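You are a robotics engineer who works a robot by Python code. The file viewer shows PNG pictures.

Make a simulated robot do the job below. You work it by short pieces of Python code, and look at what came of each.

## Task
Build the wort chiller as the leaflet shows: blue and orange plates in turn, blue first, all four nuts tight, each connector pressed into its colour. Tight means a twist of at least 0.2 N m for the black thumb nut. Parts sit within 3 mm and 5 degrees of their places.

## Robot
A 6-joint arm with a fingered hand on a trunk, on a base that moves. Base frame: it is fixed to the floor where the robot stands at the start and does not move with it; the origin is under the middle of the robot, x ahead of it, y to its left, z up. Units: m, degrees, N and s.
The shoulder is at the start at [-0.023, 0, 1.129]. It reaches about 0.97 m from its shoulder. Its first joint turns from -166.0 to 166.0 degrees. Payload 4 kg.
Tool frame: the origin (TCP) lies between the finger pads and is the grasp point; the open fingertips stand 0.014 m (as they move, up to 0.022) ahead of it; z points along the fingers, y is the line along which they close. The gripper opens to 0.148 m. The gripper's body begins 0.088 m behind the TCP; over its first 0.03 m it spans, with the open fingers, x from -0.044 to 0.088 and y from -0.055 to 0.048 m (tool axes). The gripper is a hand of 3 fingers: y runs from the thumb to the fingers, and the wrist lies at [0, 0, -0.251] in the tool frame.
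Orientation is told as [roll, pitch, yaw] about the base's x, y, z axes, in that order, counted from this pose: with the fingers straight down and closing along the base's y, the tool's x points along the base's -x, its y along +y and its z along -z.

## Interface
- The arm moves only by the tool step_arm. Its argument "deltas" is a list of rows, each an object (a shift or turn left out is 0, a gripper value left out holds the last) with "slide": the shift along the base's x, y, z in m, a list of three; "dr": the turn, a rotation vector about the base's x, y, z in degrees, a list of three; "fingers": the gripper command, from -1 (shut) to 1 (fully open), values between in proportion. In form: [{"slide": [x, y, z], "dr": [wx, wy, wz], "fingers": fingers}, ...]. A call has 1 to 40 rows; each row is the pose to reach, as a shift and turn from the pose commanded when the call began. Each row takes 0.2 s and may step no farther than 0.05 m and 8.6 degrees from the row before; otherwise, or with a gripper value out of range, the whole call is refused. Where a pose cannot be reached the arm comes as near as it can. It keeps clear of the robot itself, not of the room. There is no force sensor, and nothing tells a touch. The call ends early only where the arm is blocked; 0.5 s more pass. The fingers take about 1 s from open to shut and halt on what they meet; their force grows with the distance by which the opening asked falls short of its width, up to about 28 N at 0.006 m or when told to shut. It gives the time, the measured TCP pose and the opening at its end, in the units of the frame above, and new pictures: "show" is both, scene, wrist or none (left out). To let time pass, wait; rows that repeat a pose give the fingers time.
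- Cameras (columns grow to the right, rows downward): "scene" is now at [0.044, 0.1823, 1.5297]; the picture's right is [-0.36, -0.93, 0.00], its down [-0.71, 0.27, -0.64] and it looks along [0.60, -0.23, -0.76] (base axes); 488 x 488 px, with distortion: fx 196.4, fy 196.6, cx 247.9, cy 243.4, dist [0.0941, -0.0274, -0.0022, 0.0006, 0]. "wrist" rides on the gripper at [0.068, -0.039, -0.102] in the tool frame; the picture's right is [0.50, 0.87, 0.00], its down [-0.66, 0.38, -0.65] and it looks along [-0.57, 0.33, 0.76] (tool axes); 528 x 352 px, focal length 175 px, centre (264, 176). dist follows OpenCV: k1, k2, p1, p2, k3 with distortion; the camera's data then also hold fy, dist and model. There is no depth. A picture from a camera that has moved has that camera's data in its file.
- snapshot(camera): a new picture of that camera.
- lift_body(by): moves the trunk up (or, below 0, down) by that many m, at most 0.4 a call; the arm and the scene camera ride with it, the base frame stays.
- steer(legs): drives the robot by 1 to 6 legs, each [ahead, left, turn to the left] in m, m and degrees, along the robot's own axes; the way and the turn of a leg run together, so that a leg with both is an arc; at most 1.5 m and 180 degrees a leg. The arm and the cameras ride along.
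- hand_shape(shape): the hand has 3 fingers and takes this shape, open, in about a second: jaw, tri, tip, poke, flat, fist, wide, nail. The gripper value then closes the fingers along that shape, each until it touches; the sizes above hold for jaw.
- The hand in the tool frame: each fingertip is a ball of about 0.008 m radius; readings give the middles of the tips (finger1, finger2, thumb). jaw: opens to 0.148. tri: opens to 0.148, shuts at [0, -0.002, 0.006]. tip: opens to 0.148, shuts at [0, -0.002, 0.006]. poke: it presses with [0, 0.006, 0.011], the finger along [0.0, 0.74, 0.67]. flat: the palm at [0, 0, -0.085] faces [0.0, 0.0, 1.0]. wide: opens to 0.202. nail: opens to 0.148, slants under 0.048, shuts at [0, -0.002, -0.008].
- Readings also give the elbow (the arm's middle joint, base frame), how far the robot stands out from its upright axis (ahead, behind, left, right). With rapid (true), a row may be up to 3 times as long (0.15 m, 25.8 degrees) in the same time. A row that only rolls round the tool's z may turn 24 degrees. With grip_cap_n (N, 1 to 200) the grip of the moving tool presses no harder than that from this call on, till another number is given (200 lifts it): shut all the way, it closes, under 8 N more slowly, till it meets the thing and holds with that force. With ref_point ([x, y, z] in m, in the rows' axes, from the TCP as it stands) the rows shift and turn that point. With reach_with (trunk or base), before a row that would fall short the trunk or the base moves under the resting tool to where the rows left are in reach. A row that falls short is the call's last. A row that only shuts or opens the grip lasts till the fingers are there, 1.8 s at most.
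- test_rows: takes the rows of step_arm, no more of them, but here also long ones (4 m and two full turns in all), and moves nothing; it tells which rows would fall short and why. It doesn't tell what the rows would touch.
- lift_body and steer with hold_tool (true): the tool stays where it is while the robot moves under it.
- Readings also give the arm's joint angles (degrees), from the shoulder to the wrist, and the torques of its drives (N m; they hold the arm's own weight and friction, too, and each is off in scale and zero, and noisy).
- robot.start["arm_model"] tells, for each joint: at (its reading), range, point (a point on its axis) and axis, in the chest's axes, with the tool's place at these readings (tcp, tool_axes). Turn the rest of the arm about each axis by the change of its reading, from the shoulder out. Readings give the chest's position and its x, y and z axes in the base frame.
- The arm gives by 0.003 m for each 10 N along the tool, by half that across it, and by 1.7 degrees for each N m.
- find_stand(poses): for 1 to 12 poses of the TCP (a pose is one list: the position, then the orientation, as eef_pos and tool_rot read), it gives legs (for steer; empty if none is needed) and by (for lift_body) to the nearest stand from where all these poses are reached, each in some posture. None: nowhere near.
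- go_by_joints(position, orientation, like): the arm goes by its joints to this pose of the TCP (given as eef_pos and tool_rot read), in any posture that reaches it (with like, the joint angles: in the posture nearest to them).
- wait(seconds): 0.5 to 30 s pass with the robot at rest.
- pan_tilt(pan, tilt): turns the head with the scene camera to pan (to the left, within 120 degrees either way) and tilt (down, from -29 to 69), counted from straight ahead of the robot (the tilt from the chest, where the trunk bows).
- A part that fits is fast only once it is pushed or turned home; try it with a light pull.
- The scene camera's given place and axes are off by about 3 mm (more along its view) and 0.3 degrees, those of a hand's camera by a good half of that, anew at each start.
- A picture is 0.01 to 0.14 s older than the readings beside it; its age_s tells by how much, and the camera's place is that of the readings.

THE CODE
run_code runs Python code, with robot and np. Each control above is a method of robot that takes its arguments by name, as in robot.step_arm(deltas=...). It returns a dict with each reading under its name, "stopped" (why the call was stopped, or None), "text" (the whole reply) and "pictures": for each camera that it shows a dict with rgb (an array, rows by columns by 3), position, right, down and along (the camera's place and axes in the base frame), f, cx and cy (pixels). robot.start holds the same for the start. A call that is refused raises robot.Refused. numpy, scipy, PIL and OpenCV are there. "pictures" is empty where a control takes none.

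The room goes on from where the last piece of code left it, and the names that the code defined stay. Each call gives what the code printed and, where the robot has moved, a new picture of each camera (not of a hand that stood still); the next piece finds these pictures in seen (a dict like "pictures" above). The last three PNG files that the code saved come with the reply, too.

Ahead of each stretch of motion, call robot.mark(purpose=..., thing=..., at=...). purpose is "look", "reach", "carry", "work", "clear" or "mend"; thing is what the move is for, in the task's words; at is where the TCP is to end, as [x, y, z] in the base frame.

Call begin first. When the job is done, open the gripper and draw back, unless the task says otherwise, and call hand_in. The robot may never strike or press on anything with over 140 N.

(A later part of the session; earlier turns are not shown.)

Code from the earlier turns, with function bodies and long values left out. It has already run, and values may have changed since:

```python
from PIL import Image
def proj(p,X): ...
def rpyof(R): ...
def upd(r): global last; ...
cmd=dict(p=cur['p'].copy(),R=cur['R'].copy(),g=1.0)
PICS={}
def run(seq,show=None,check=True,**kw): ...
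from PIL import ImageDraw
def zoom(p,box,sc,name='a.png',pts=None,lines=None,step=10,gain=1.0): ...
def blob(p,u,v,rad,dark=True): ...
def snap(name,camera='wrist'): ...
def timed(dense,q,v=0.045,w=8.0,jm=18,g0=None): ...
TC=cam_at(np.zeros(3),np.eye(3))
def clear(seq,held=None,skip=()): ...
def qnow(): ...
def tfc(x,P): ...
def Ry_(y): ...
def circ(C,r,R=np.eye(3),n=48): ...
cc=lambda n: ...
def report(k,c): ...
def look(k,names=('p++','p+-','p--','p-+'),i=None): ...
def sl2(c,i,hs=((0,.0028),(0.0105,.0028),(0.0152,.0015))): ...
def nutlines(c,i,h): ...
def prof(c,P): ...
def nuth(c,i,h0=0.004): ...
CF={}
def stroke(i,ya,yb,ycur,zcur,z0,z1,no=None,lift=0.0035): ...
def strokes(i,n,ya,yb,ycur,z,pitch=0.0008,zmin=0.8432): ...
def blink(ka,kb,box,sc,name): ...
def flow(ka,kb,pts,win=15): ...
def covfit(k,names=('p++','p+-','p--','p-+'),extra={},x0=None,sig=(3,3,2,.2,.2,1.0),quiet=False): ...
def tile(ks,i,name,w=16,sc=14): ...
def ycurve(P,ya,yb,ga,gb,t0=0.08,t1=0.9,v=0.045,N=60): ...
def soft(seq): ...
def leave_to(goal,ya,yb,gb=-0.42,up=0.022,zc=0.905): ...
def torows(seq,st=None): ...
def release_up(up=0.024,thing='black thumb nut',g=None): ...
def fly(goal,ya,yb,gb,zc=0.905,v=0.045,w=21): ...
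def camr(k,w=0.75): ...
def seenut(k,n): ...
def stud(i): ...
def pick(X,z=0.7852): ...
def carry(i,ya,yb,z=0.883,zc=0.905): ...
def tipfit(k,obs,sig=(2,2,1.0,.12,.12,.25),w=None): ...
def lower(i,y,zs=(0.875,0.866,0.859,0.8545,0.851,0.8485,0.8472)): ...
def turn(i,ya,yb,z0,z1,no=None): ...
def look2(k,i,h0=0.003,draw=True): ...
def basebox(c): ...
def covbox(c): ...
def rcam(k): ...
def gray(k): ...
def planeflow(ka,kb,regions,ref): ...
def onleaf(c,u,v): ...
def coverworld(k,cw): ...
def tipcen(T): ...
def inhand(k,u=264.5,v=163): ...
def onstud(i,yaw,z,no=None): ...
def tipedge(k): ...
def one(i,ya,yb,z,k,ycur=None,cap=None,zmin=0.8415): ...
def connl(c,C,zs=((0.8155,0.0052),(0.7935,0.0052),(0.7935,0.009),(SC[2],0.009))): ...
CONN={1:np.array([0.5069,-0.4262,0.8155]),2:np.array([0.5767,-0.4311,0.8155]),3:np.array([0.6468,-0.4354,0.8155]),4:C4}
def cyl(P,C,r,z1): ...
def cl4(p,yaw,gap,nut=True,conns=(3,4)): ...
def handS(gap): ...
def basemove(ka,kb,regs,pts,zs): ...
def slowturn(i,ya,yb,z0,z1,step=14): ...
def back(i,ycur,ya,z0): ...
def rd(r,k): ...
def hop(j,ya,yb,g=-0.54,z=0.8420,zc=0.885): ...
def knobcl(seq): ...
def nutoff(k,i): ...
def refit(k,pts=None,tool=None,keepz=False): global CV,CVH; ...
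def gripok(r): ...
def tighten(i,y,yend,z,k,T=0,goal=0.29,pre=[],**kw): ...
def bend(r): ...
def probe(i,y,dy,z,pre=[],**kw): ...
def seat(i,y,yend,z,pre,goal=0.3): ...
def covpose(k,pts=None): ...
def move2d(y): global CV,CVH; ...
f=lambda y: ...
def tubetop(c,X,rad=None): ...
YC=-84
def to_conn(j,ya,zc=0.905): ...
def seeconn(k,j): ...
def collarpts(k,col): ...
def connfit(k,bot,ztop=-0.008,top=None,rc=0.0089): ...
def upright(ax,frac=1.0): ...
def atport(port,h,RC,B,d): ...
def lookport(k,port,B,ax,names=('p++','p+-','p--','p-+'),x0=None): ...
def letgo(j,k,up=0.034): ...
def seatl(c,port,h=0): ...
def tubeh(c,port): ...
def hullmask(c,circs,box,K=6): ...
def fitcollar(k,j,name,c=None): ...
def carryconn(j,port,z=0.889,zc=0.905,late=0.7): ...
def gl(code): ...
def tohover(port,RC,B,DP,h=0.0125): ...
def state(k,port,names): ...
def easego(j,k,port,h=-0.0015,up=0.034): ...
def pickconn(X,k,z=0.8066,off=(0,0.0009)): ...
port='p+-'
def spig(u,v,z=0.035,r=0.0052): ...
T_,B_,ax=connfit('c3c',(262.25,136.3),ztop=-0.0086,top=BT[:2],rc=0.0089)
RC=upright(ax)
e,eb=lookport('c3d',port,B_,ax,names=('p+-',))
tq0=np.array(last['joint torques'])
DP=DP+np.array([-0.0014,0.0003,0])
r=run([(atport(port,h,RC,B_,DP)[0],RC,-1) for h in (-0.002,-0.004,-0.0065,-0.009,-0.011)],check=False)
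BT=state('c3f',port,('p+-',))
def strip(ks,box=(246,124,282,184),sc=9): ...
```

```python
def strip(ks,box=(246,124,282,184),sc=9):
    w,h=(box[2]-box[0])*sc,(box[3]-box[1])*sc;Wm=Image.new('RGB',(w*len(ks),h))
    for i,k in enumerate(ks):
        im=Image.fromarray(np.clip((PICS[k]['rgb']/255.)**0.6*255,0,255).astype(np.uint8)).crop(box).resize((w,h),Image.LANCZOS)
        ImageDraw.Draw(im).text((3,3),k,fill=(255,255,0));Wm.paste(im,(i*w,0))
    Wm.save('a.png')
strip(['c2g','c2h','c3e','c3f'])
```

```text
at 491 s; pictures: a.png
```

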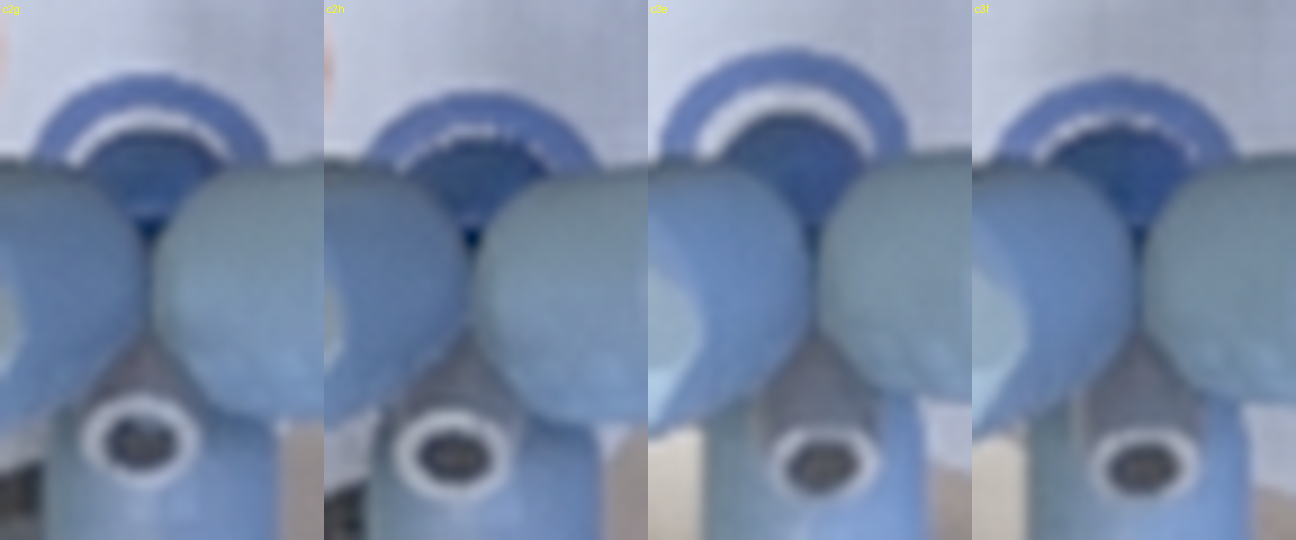

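```python
def gapw(k,blue=True):
    a=PICS[k]['rgb'].astype(float);lin=(a/255)**2.2
    ch=lin[...,0] if blue else lin[...,2]
    # find apex column
    out=[]
    for u in range(258,268):
        col=ch[124:146,u];bg=col[:3].mean()
        # outer edge
        j=np.argmax(col<0.6*bg);ring=col[j+1:j+3].min()
        vo=124+j-1+.5+(col[j-1]-(bg+ring)/2)/(col[j-1]-col[j]+1e-9)
        seg=col[j+2:j+9];m=np.argmax(seg);c0=seg[min(m+3,len(seg)-1)] if m+3<len(seg) else col[j+2+m+3]
        w=(np.clip(col[j+2+m-1:j+2+m+2]-(ring+c0)/2,0,None)).sum()/(bg-(ring+c0)/2)
        out.append((vo,w))
    out=np.array(out);return out[:,0].min().round(2),out[:,1].round(2),out[:,1].mean().round(2)
for k in('c1e','c1f','c1g','c1h'):print(k,gapw(k,False))
for k in('c2f','c2g','c2h','c3e','c3f'):print(k,gapw(k))
```

```text
c1e (np.float64(130.9), array([1.26, 1.25, 1.05, 0.89, 0.89, 0.9 , 0.9 , 0.85, 0.77, 0.79]), np.float64(0.95))
c1f (np.float64(132.06), array([0.3 , 0.23, 0.25, 0.2 , 0.2 , 0.21, 0.19, 0.22, 0.23, 0.39]), np.float64(0.24))
c1g (np.float64(132.27), array([0.28, 0.32, 0.33, 0.26, 0.23, 0.2 , 0.14, 0.19, 0.39, 0.3 ]), np.float64(0.26))
c1h (np.float64(132.09), array([0.19, 0.2 , 0.25, 0.21, 0.22, 0.23, 0.23, 0.23, 0.24, 0.35]), np.float64(0.23))
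c2f (np.float64(129.1), array([2.4 , 2.03, 2.14, 2.02, 2.05, 2.27, 2.25, 1.92, 1.96, 2.08]), np.float64(2.11))
c2g (np.float64(132.13), array([1.42, 1.32, 1.28, 1.23, 1.24, 1.21, 1.24, 1.36, 1.29, 0.84]), np.float64(1.24))
c2h (np.float64(134.02), array([0.29, 0.46, 0.57, 0.58, 0.5 , 0.47, 0.54, 0.19, 0.24, 0.14]), np.float64(0.4))
c3e (np.float64(129.08), array([2.27, 2.12, 1.95, 1.76, 1.61, 1.8 , 2.09, 2.33, 2.24, 2.46]), np.float64(2.06))
c3f (np.float64(132.1), array([1.14, 0.95, 0.67, 0.44, 0.36, 0.46, 0.66, 0.76, 0.42, 0.3 ]), np.float64(0.62))
at 491 s; pictures: none, as the robot has not moved
```

```python
DP=DP+np.array([-0.0004,0.0002,0])
r=run([(atport(port,h,RC,B_,DP)[0],RC,-1) for h in (-0.0125,-0.0135)],check=False);print(r['fingertips'],(np.array(r['joint torques'])-tq0).round(2))
snap('c3g');print(gapw('c3g'));strip(['c2h','c3e','c3f','c3g'])
```

```text
t=491.7 p=[0.6361, 0.1019, 0.8526] rot=[4.4, -1.4, -84.0] gap=0.0092 q=[-31.7, 43.4, 0.0, 90.4, -11.3, 36.9, 29.0] stopped=None err mm [ 2.2  0.4 12.7] deg 0.53
[[0.0083, 0.0049, 0.0048], [-0.0105, 0.0057, 0.0039], [-0.0002, -0.0094, 0.004]] [ 0.79 16.71 -0.07  8.8   0.34  0.44  0.02]
(np.float64(132.71), array([0.57, 0.76, 0.73, 0.46, 0.37, 0.45, 0.73, 0.71, 0.48, 0.45]), np.float64(0.57))
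at 492 s; pictures: scene, wrist, a.png
```

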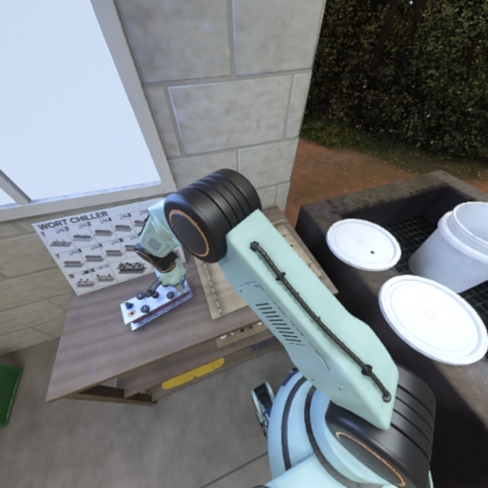

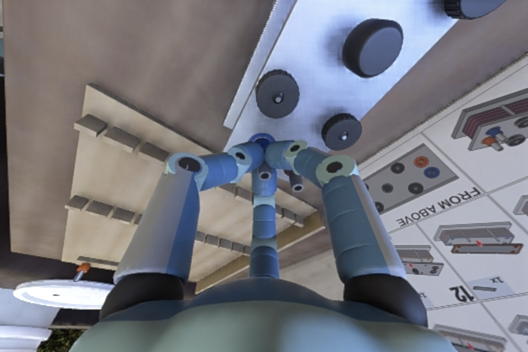

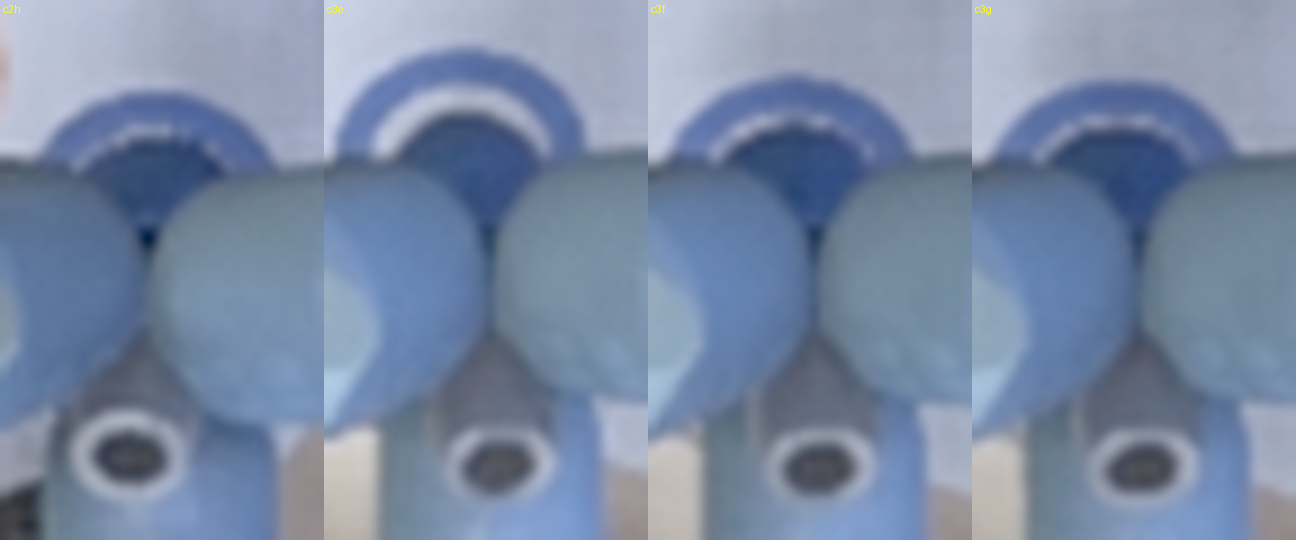

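```python
DP=DP+np.array([0.0012,0.0,0])
r=easego(2,'c3h',port,h=-0.001)
c_=rcam('c3h')
zoom(c_,(224,105,314,185),11,'a.png',lines=seatl(c_,'p+-')+seatl(c_,'p++'))
print(tubeh(c_,'p+-'))
```

```text
t=494.1 p=[0.6333, 0.1012, 0.8875] rot=[-0.2, 0.1, -83.8] gap=0.0242 q=[-30.7, 41.1, 0.0, 87.1, -5.1, 45.7, 22.7] stopped=None err mm [-1.8 -0.3  1.1] deg 0.3
[ 0.96  0.72 37.28]
at 494 s; pictures: scene, wrist, a.png
```

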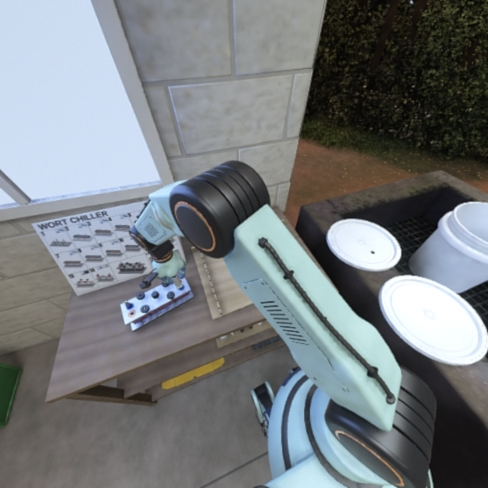

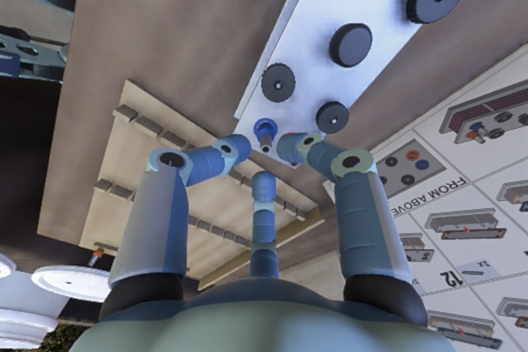

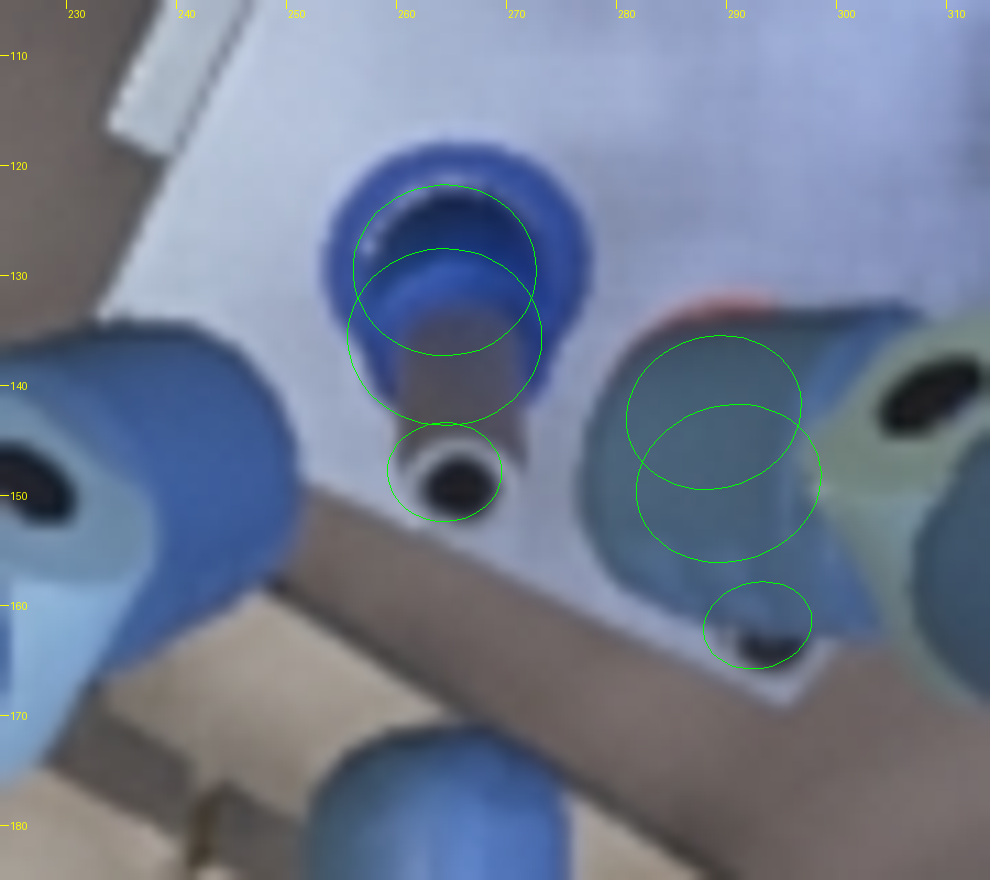

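```python
seq=to_conn(1,YC,zc=0.905)
print(robot.test_rows(deltas=torows([(np.r_[CONN[1][:2],0.807],Ry_(YC),-0.7)]))['text'][:200])
```

```text
15 [ 30.6  36.6 108.5   7.8  28.8 -48.5] stack:58 stack:68 racks:90 racks:90 racks:90 racks:89 racks:87 racks:88 racks:102 table:107 conn:78 conn:44 conn:22 conn:13 conn:11
[(0.079, 0.891), (0.038, 0.895), (-0.003, 0.897), (-0.045, 0.897), (-0.086, 0.897), (-0.127, 0.896), (-0.169, 0.894), (-0.21, 0.892), (-0.251, 0.888), (-0.292, 0.884), (-0.333, 0.877), (-0.374, 0.868), (-0.412, 0.853), (-0.423, 0.844), (-0.426, 0.841)]
every row is in reach
fingertips at the last pose, as now bent (base frame): [[0.516, -0.41, 0.801], [0.519, -0.444, 0.801], [0.489, -0.43, 0.801]]
at 494 s; pictures: scene, wrist
```

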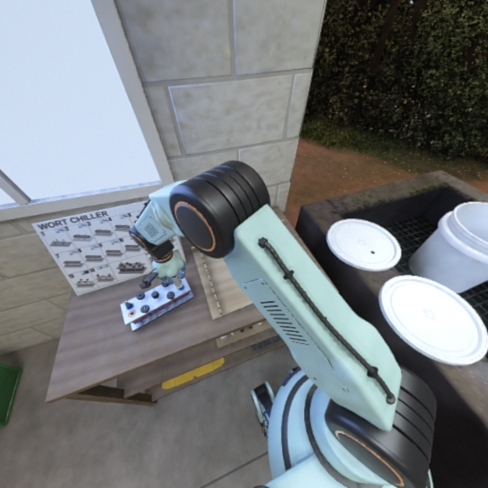

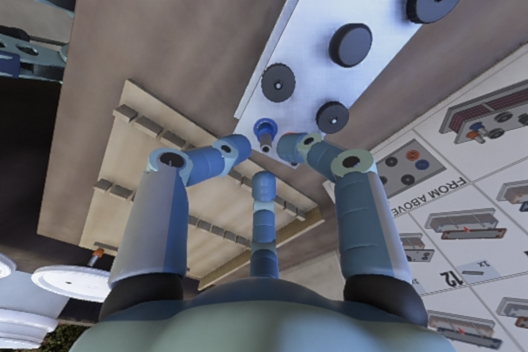

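```python
r=run(seq);X=seeconn('c4a',1)
```

```text
t=497.4 p=[0.5086, -0.4278, 0.843] rot=[-0.1, 0.1, -83.9] gap=0.0285 q=[30.6, 36.5, 0.0, 108.1, 7.5, 29.5, -48.2] stopped=None err mm [ 2.1 -1.5  1.8] deg 0.17
conn 1 (np.float64(265.43), np.float64(145.75), np.float64(27.8)) [ 0.5089 -0.4263  0.815 ] was [ 0.5068 -0.4268  0.815 ]
at 497 s; pictures: scene, wrist, a.png
```

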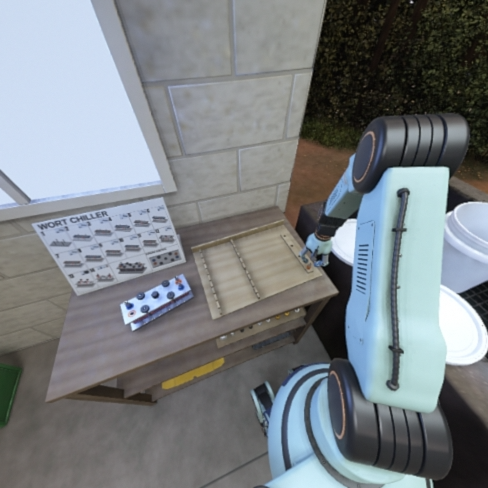

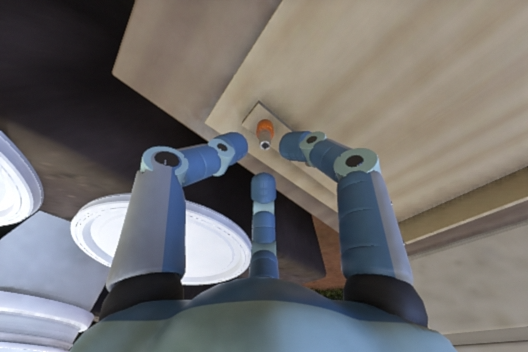

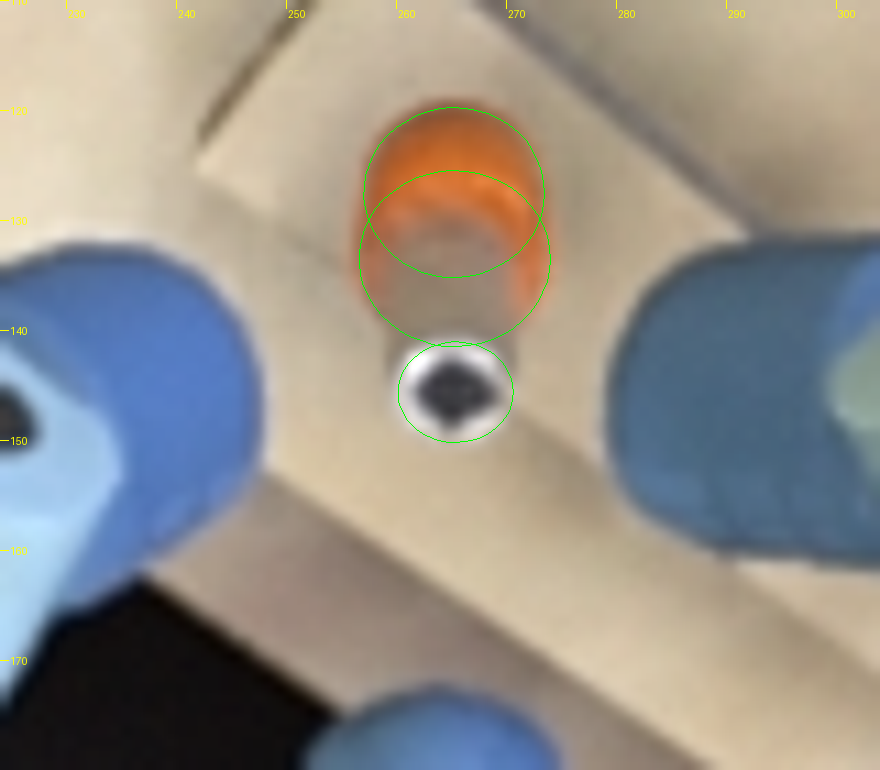

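```python
r=pickconn(np.array([0.5084,-0.4265,0.815]),'c4b')
```

```text
t=499.2 p=[0.5096, -0.4259, 0.8079] rot=[-0.1, 0.1, -83.9] gap=0.019 q=[30.1, 41.0, 0.0, 107.1, 8.3, 25.9, -48.7] stopped=None err mm [2.4 0.2 0.1] deg 0.17
[[0.0069, 0.0042, 0.0004], [-0.0065, 0.0052, 0.0017], [-0.0004, -0.0129, 0.0037]] [-0.4 -2.8] [0.24, -19.32, -0.67, -3.77, 0.07, 0.13, -0.02]
at 499 s; pictures: scene, wrist, a.png
```

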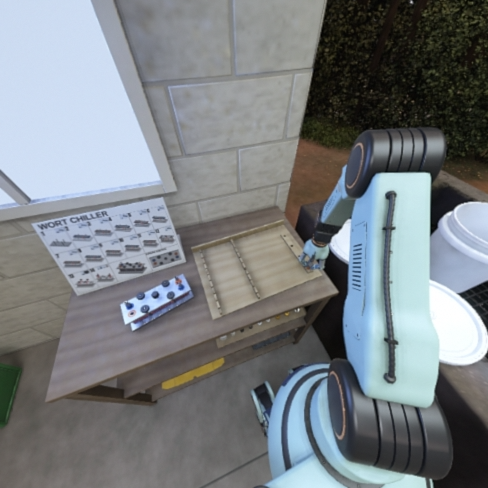

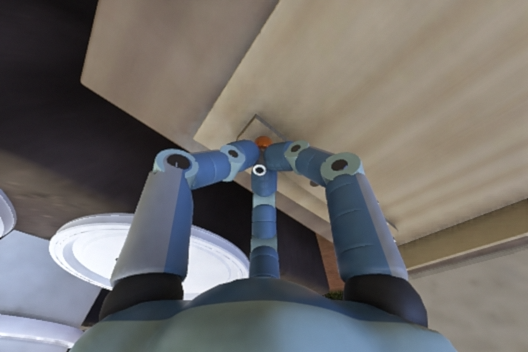

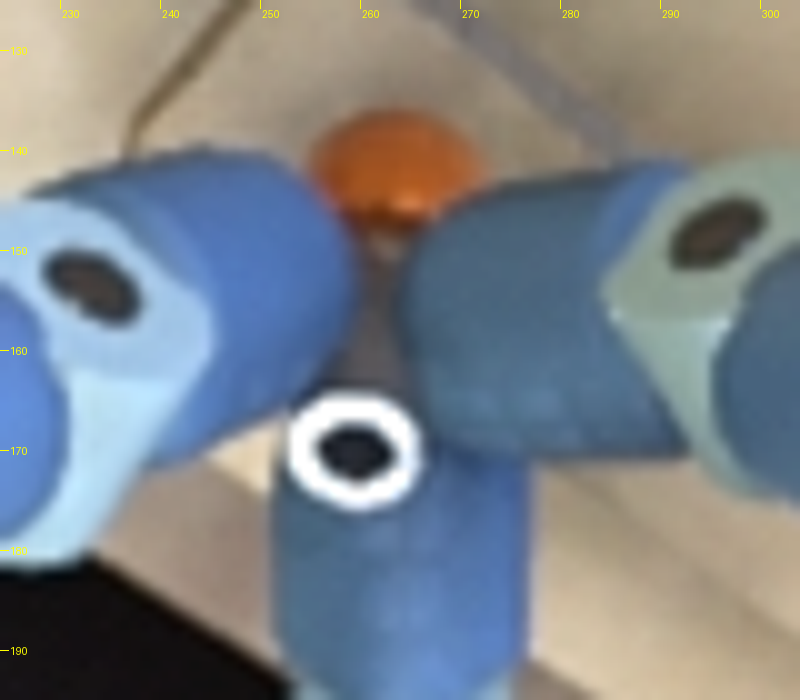

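```python
port='p--'
seq=carryconn(1,port,zc=0.93,late=0.92)
print(clear(seq,held=np.array([[0,0,0.031,0.0055],[0,0,0.02,0.008]]),skip=('conn',)))
tops=[cc(n)+[0,0,0.037] for n in('p++','p+-','p-+')]
print([round(float(min(np.linalg.norm(p-[0,0,0.036]-t) for t in tops))*1000) for p,R,g in seq])
r=run(seq);print(r['fingertips'],(tipcen(r['fingertips'])*1000).round(1),r['joint torques'])
k='c4c';snap(k)
ct=dict(TC,rgb=PICS[k]['rgb']);BT=blob(ct,259.6,170.5,5);print(BT)
CF[k]=cf=covfit(k,names=('p--',),sig=(4,4,1.5,.15,.15,.15));report(k,cf)
zoom(cf,(238,110,294,184),13,'a.png',gain=1.1,lines=[proj(cf,circ(cc(port),r_)) for r_ in(0.0056,0.0105)])
```

```text
22 [-45.6  53.5  63.4  -6.2  58.1  37.5] [(0.575, 0.011, 0.918), (0.581, 0.053, 0.918), (0.587, 0.094, 0.917), (0.594, 0.136, 0.916), (0.6, 0.178, 0.913), (0.607, 0.219, 0.907), (0.613, 0.26, 0.898), (0.615, 0.272, 0.891), (0.616, 0.277, 0.889)]
table:14 table:21 table:35 table:63 table:78 table:89 table:97 racks:102 racks:84 racks:82 racks:85 racks:87 racks:89 racks:91 stack:82 stud:64 stud:41 stud:46 stud:35 stud:36 stack:36 stack:34
[549, 548, 546, 518, 478, 437, 395, 354, 312, 271, 230, 189, 149, 110, 75, 52, 57, 86, 72, 38, 33, 32]
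t=504.1 p=[0.6164, 0.2749, 0.8891] rot=[-0.1, 0.2, -83.8] gap=0.0189 q=[-45.4, 53.6, 0.0, 62.9, -5.9, 58.3, 37.0] stopped=None err mm [ 0.9 -1.6  0.1] deg 0.3
[[0.0071, 0.0044, 0.0017], [-0.0065, 0.0052, 0.0017], [-0.0004, -0.0129, 0.0037]] [-0.1 -2.7] [-3.4, -22.97, -0.63, -6.84, 0.21, -0.01, -0.03]
(np.float64(259.16), np.float64(170.16), np.float64(36.9))
covfit c4c [-0.5   1.88  0.85 -0.   -0.   -0.   10.42] {'p--': 30} rms px 0.05
c4c fit-cam [-0.4  2.3  0.6] fit-eef [-1.   2.5  0.9] fit-cmd [-0.1  0.9  1. ] rot [ -0.08   0.16 -83.92]
at 504 s; pictures: scene, wrist, a.png
```

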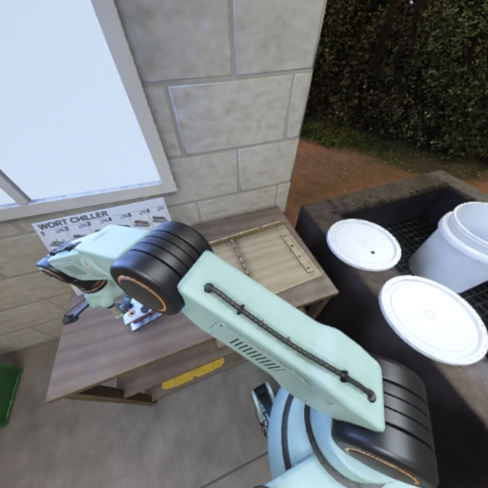

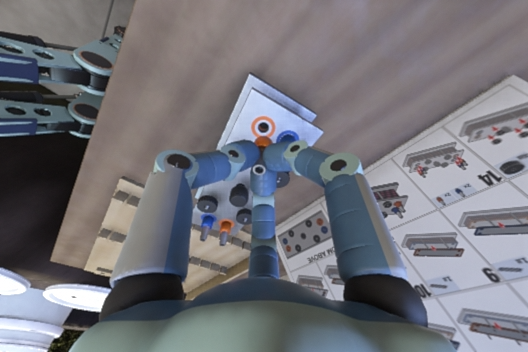

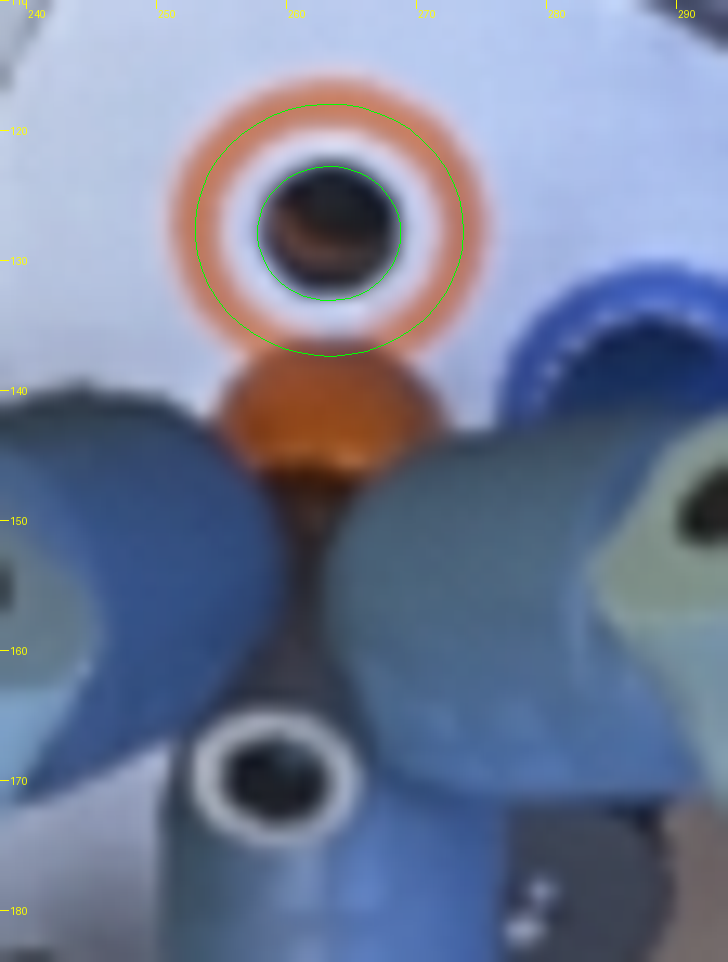

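```python
T_,B_,ax=connfit('c4c',(263.5,136.0),ztop=-0.008,top=BT[:2],rc=0.0084)
RC=upright(ax,0.9);print(rpyof(RC))
DP=np.array([0.0007,-0.0010,-0.0008])
r=tohover(port,RC,B_,DP);print(r['fingertips'],r['joint torques'])
e,eb=lookport('c4d',port,B_,ax,names=('p--',))
print(blob(dict(TC,rgb=PICS['c4d']['rgb']),*BT[:2],5))
```

```text
top [259.2 170.2] [-0.26 -3.35 -8.  ] bottom [ 0.73 -0.55 27.  ] lean [1.6 4.6] at grip [ 0.12 -2.29  5.25] tips [-0.14 -2.74]
[ -4.1048  -1.4589 -83.9477]
t=505.2 p=[0.6195, 0.2753, 0.8662] rot=[-4.2, -1.2, -83.8] gap=0.0189 q=[-44.7, 59.6, 0.0, 55.0, -4.4, 64.5, 35.5] stopped=None err mm [ 0.8 -0.5  0.9] deg 0.31
[[0.0071, 0.0044, 0.0017], [-0.0065, 0.0052, 0.0017], [-0.0004, -0.0129, 0.0037]] [-3.14, -24.58, -0.77, -6.8, 0.09, 0.07, -0.01]
covfit c4d [-1.64  1.41  0.37  0.   -0.   -0.   10.47] {'p--': 18} rms px 0.05
c4d fit-cam [-0.9  1.   1. ] fit-eef [-2.4  1.8 -0.4] fit-cmd [-1.6  1.4  0.5] rot [ -4.15  -1.3  -83.92]
spigot tip - port [-0.87  0.48  4.23] collar - port [-0.92  0.43 12.23]
(np.float64(259.09), np.float64(170.14), np.float64(36.0))
at 505 s; pictures: scene, wrist, a.png
```

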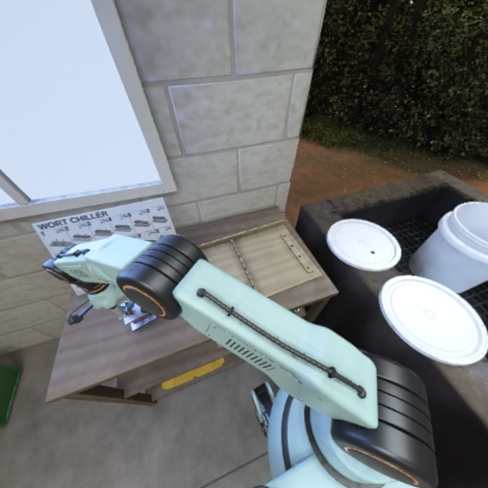

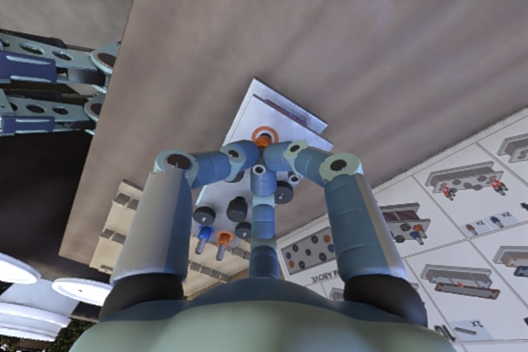

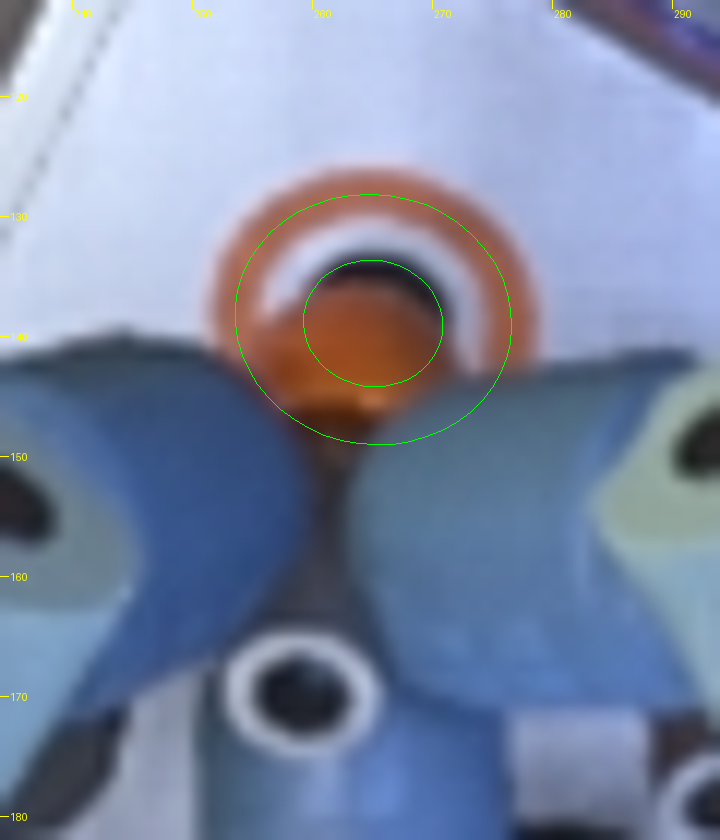

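```python
DP=DP+np.array([0.0002,-0.0005,0])+[0,0,0.0125-eb[2]];print(DP*1000)
tq0=np.array(last['joint torques'])
r=run([(atport(port,h,RC,B_,DP)[0],RC,-1) for h in (0.0105,0.008,0.005,0.002,-0.001)],check=False);print(r['fingertips'],(np.array(r['joint torques'])-tq0).round(2))
BT=state('c4e',port,('p--',));print(gapw('c4e',False))
```

```text
[ 0.9    -1.5    -0.5306]
t=506.4 p=[0.6212, 0.2753, 0.8568] rot=[-4.1, -1.3, -83.9] gap=0.0191 q=[-44.6, 60.6, 0.0, 54.3, -4.4, 64.0, 35.3] stopped=None err mm [2.3 0.  4.7] deg 0.17
[[0.0071, 0.0044, 0.0017], [-0.0065, 0.0052, 0.0017], [-0.0005, -0.0121, 0.0033]] [ 0.76  5.47  0.15  2.74 -0.06 -0.08 -0.08]
covfit c4e [-0.69  1.26  0.34  0.    0.   -0.   10.47] {'p--': 15} rms px 0.06
c4e fit-cam [-0.9  1.7 -1.5] fit-eef [-1.7  1.  -1.1] fit-cmd [0.5 1.1 3.6] rot [ -4.09  -1.31 -83.92]
spigot tip - port [ 1.51 -0.32 -5.9 ] collar - port [ 1.44 -0.37  2.1 ]
top px [259.7 171.6  33.8] port in tool [ 1.31 -1.8  29.18] top-port [ 1.9  -0.83 37.98] grip-port [ 1.52 -0.65 26.94]
(np.float64(128.87), array([1.82, 1.9 , 1.87, 1.75, 1.71, 1.79, 1.87, 1.75, 1.93, 1.78]), np.float64(1.82))
at 506 s; pictures: scene, wrist, a.png
```

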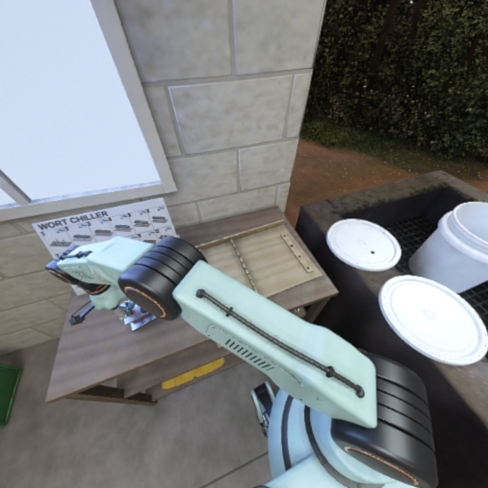

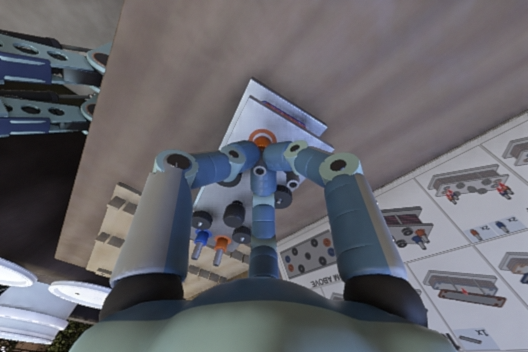

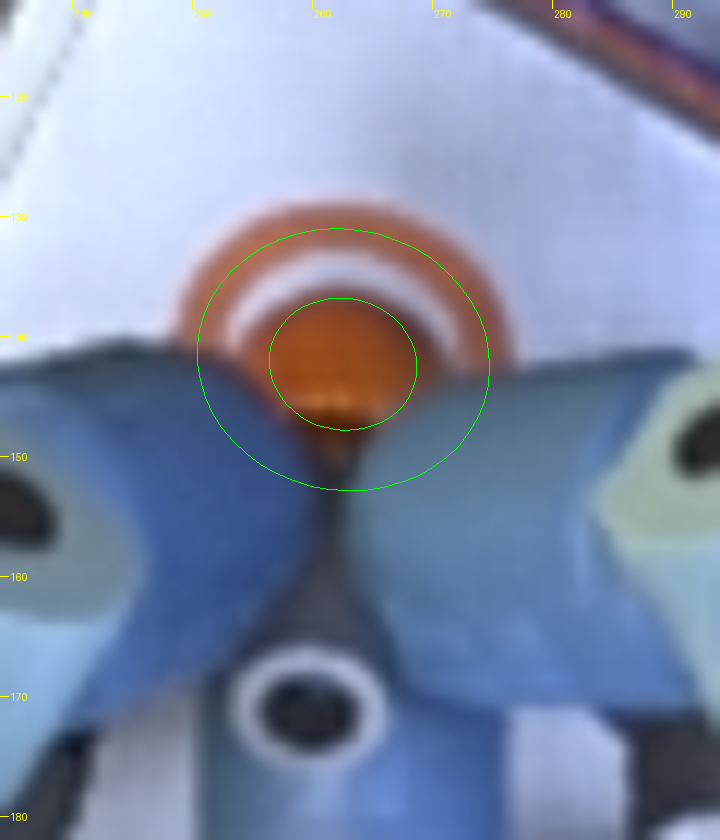

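```python
DP=DP+np.array([-0.0013,0.0003,0])
robot.mark(purpose='work',thing='orange connector',at=[float(x) for x in atport(port,0,RC,B_,DP)[0]])
r=run([(atport(port,h,RC,B_,DP)[0],RC,-1) for h in (-0.002,-0.0045,-0.007,-0.0095,-0.012)],check=False);print(r['fingertips'],(np.array(r['joint torques'])-tq0).round(2))
snap('c4f');print(gapw('c4f',False));strip(['c1e','c1g','c4e','c4f'])
```

```text
t=507.8 p=[0.6197, 0.2747, 0.8499] rot=[-4.0, -1.2, -83.9] gap=0.0214 q=[-44.5, 60.9, 0.0, 54.9, -4.4, 62.9, 35.4] stopped=None err mm [ 2.1 -0.9  8.8] deg 0.28
[[0.0059, 0.0032, -0.0004], [-0.0076, 0.0036, -0.0002], [0.0002, -0.0118, 0.002]] [ 0.61 12.06  0.04  6.6   0.13 -0.08 -0.04]
(np.float64(132.46), array([0.32, 0.37, 0.25, 0.19, 0.18, 0.22, 0.35, 0.4 , 0.29, 0.14]), np.float64(0.27))
at 508 s; pictures: scene, wrist, a.png
```

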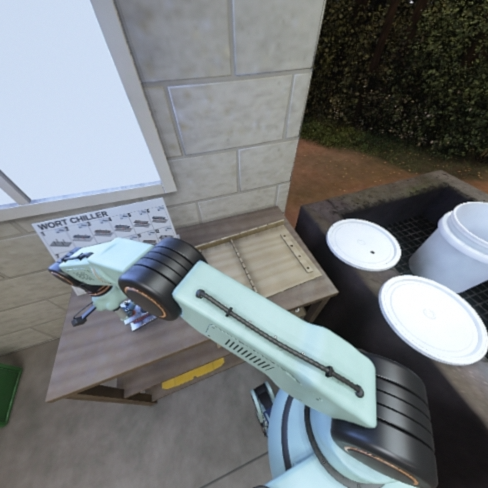

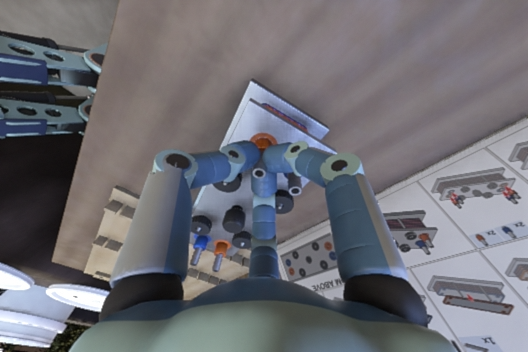

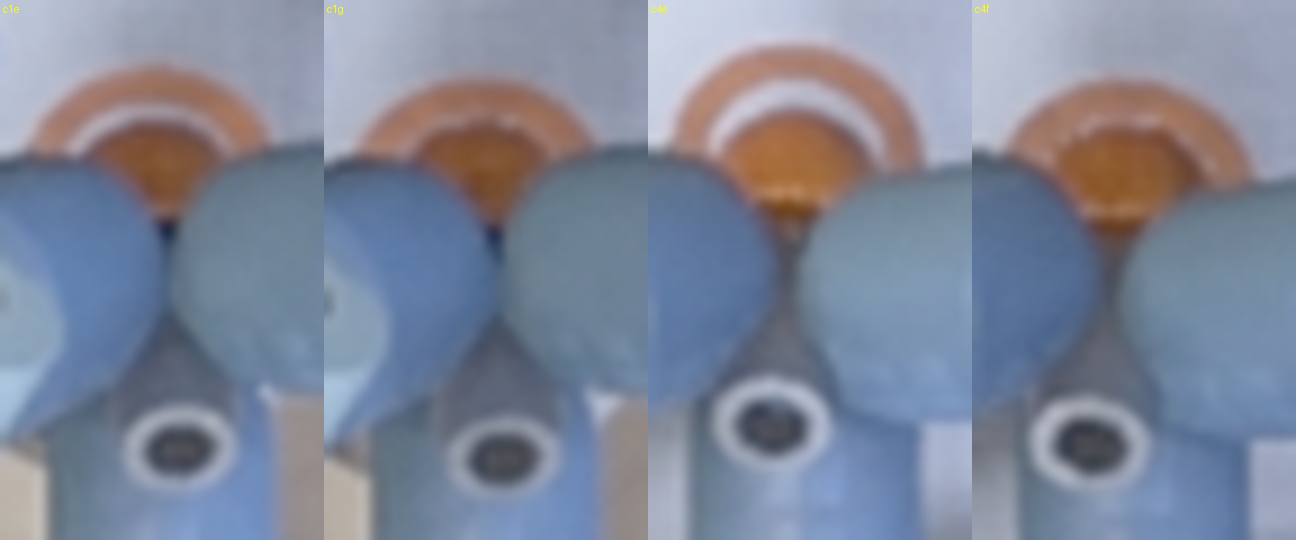

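```python
DP=DP+np.array([0.0008,0.0,0])
r=easego(1,'c4g',port,h=-0.002,up=0.036)
c_=rcam('c4g')
zoom(c_,(224,105,314,185),11,'a.png',lines=seatl(c_,'p--')+seatl(c_,'p-+'))
print(tubeh(c_,'p--'))
```

```text
t=509.4 p=[0.6192, 0.2756, 0.8857] rot=[-0.3, 0.1, -83.9] gap=0.0235 q=[-45.2, 54.2, 0.0, 62.1, -5.8, 58.8, 36.7] stopped=None err mm [ 0.8  0.  -1.4] deg 0.33
[ 0.16  0.11 39.03]
at 509 s; pictures: scene, wrist, a.png
```

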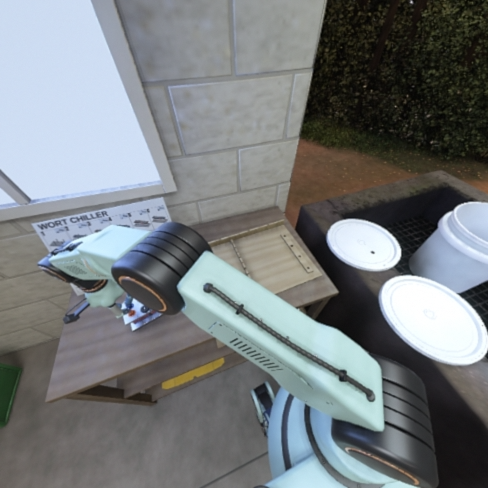

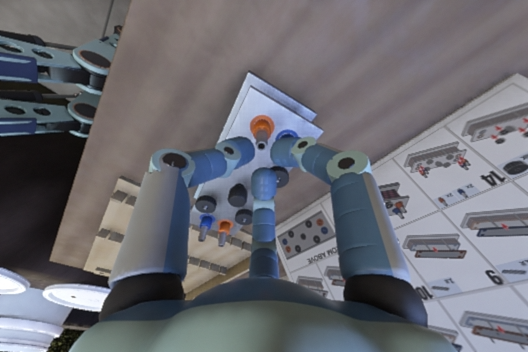

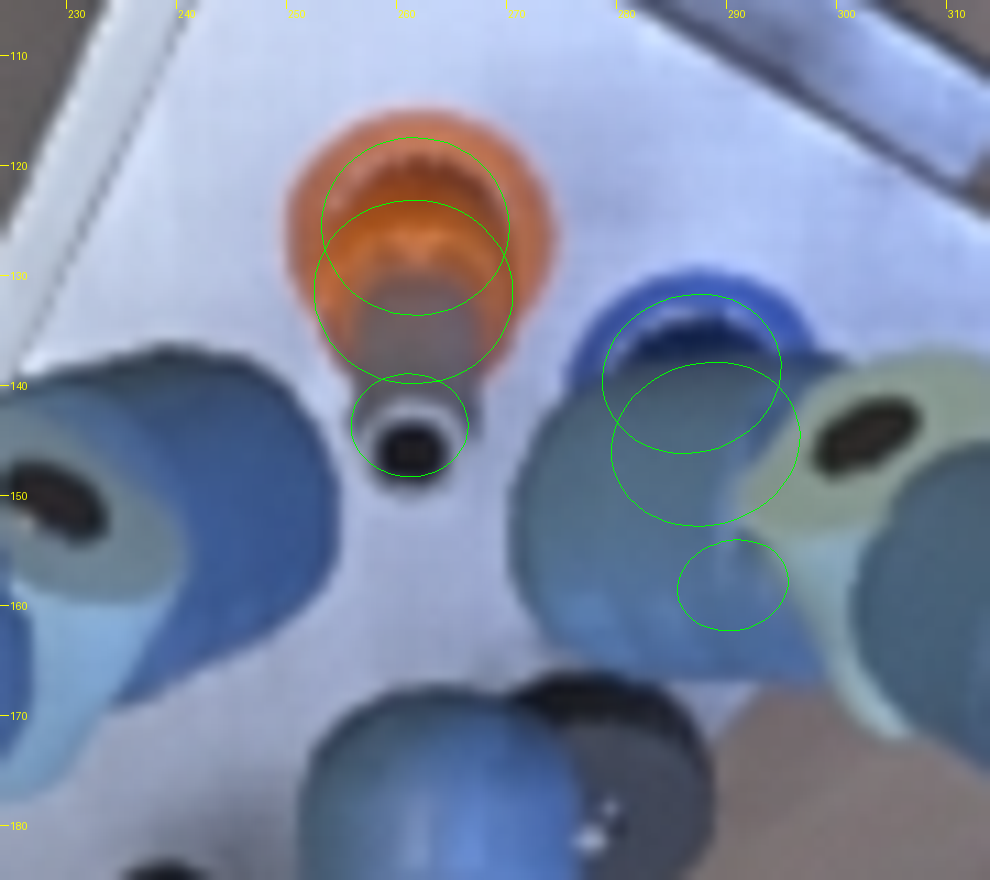

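```python
goal=np.array([0.53,0.22,0.98]);p1=cmd['p'].copy()
robot.mark(purpose='clear',thing='wort chiller',at=[float(x) for x in goal])
P=[p1,p1+[0,0,0.05],np.r_[(p1+0.6*(goal-p1))[:2],0.975],goal]
seq,Q=timed(ycurve(P,YC,YC,cmd['g'],cmd['g'],v=0.035),qnow(),v=0.035,w=8,jm=18);seq=soft(seq)
g0=cmd['g'];seq=[(p,R,float(g0+(1-g0)*np.clip((p[2]-0.905)/(0.978-0.905),0,1))) for p,R,g in seq]
print([(tuple(map(float,p.round(3))),round(g,2)) for p,R,g in seq],Q[-1].round(1));print(clear(seq))
r=run(seq)
snap('fin');snap('fins','scene')
c_=rcam('fin');uv=proj(c_,np.array([cc(n) for n in('p++','p+-','p--','p-+')]));print(uv.round(1))
u0,v0=uv.mean(0).astype(int)
zoom(c_,(u0-90,max(0,v0-80),u0+90,v0+80),6,'a.png')
```

```text
[((0.616, 0.274, 0.903), -0.68), ((0.605, 0.267, 0.93), -0.1), ((0.587, 0.256, 0.951), 0.38), ((0.565, 0.242, 0.967), 0.75), ((0.541, 0.227, 0.977), 0.99), ((0.533, 0.222, 0.979), 1.0), ((0.53, 0.22, 0.98), 1.0)] [-47.8  31.3  90.5  -6.8  53.4  40.5]
stud:51 stud:76 stud:102 stud:116 stud:124 stud:126 stud:127
t=511.3 p=[0.5307, 0.2196, 0.9805] rot=[-0.1, 0.3, -83.8] gap=0.1446 q=[-47.6, 31.3, 0.0, 90.5, -6.5, 53.3, 39.9] stopped=None err mm [ 0.7 -0.4  0.5] deg 0.37
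[[284.  187.2]
 [271.4 181.9]
 [335.6 101.9]
 [350.7 112.2]]
at 511 s; pictures: scene, wrist, a.png
```

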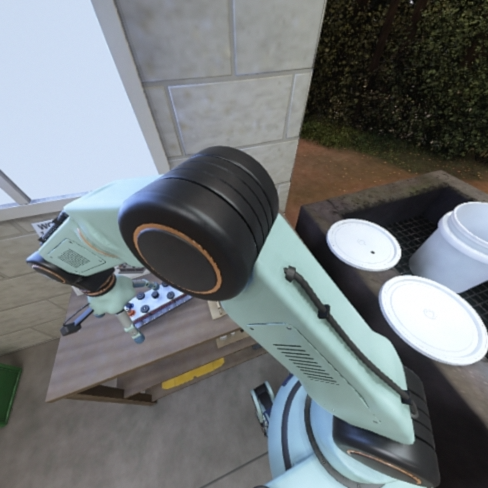

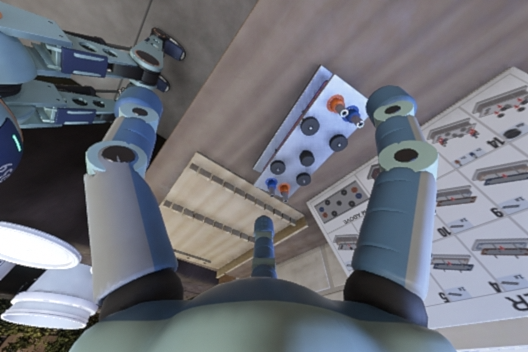

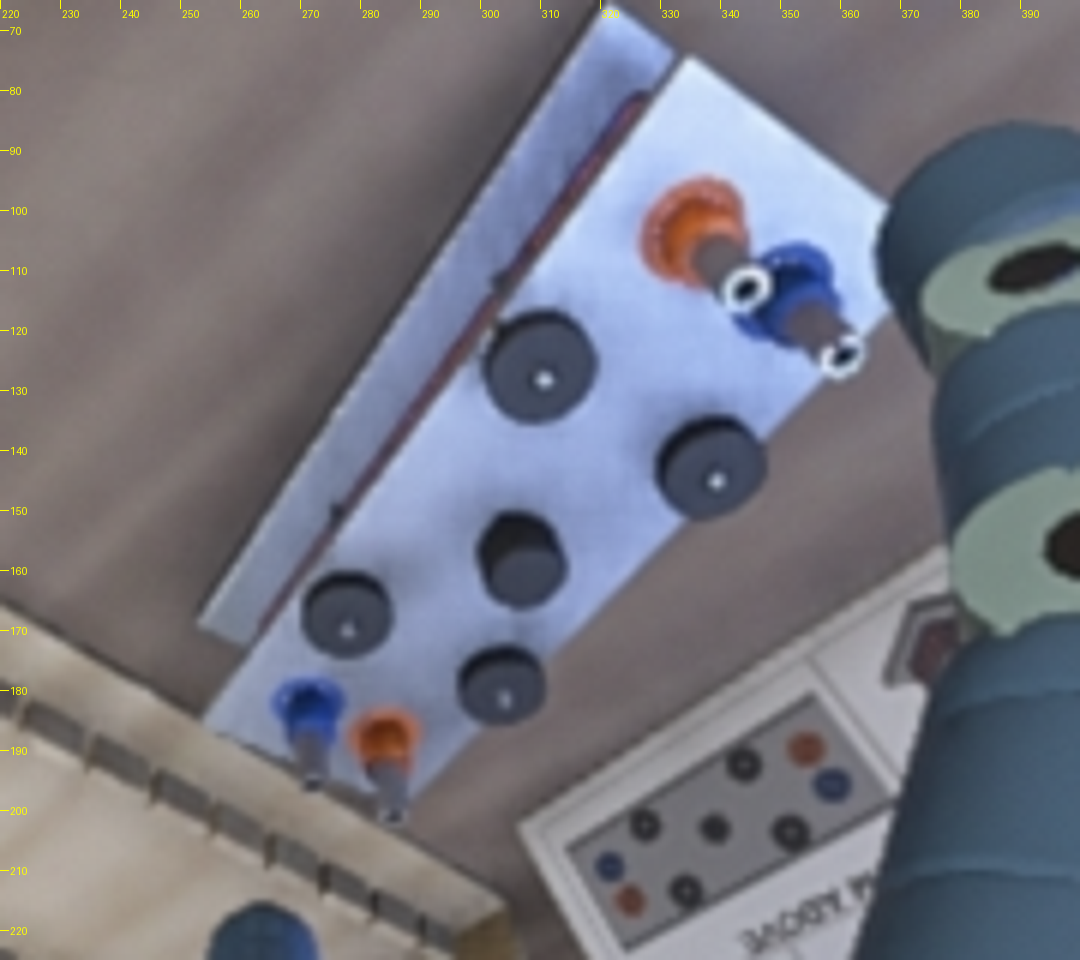

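Request:
hand_in()

```text
Handed in.
```

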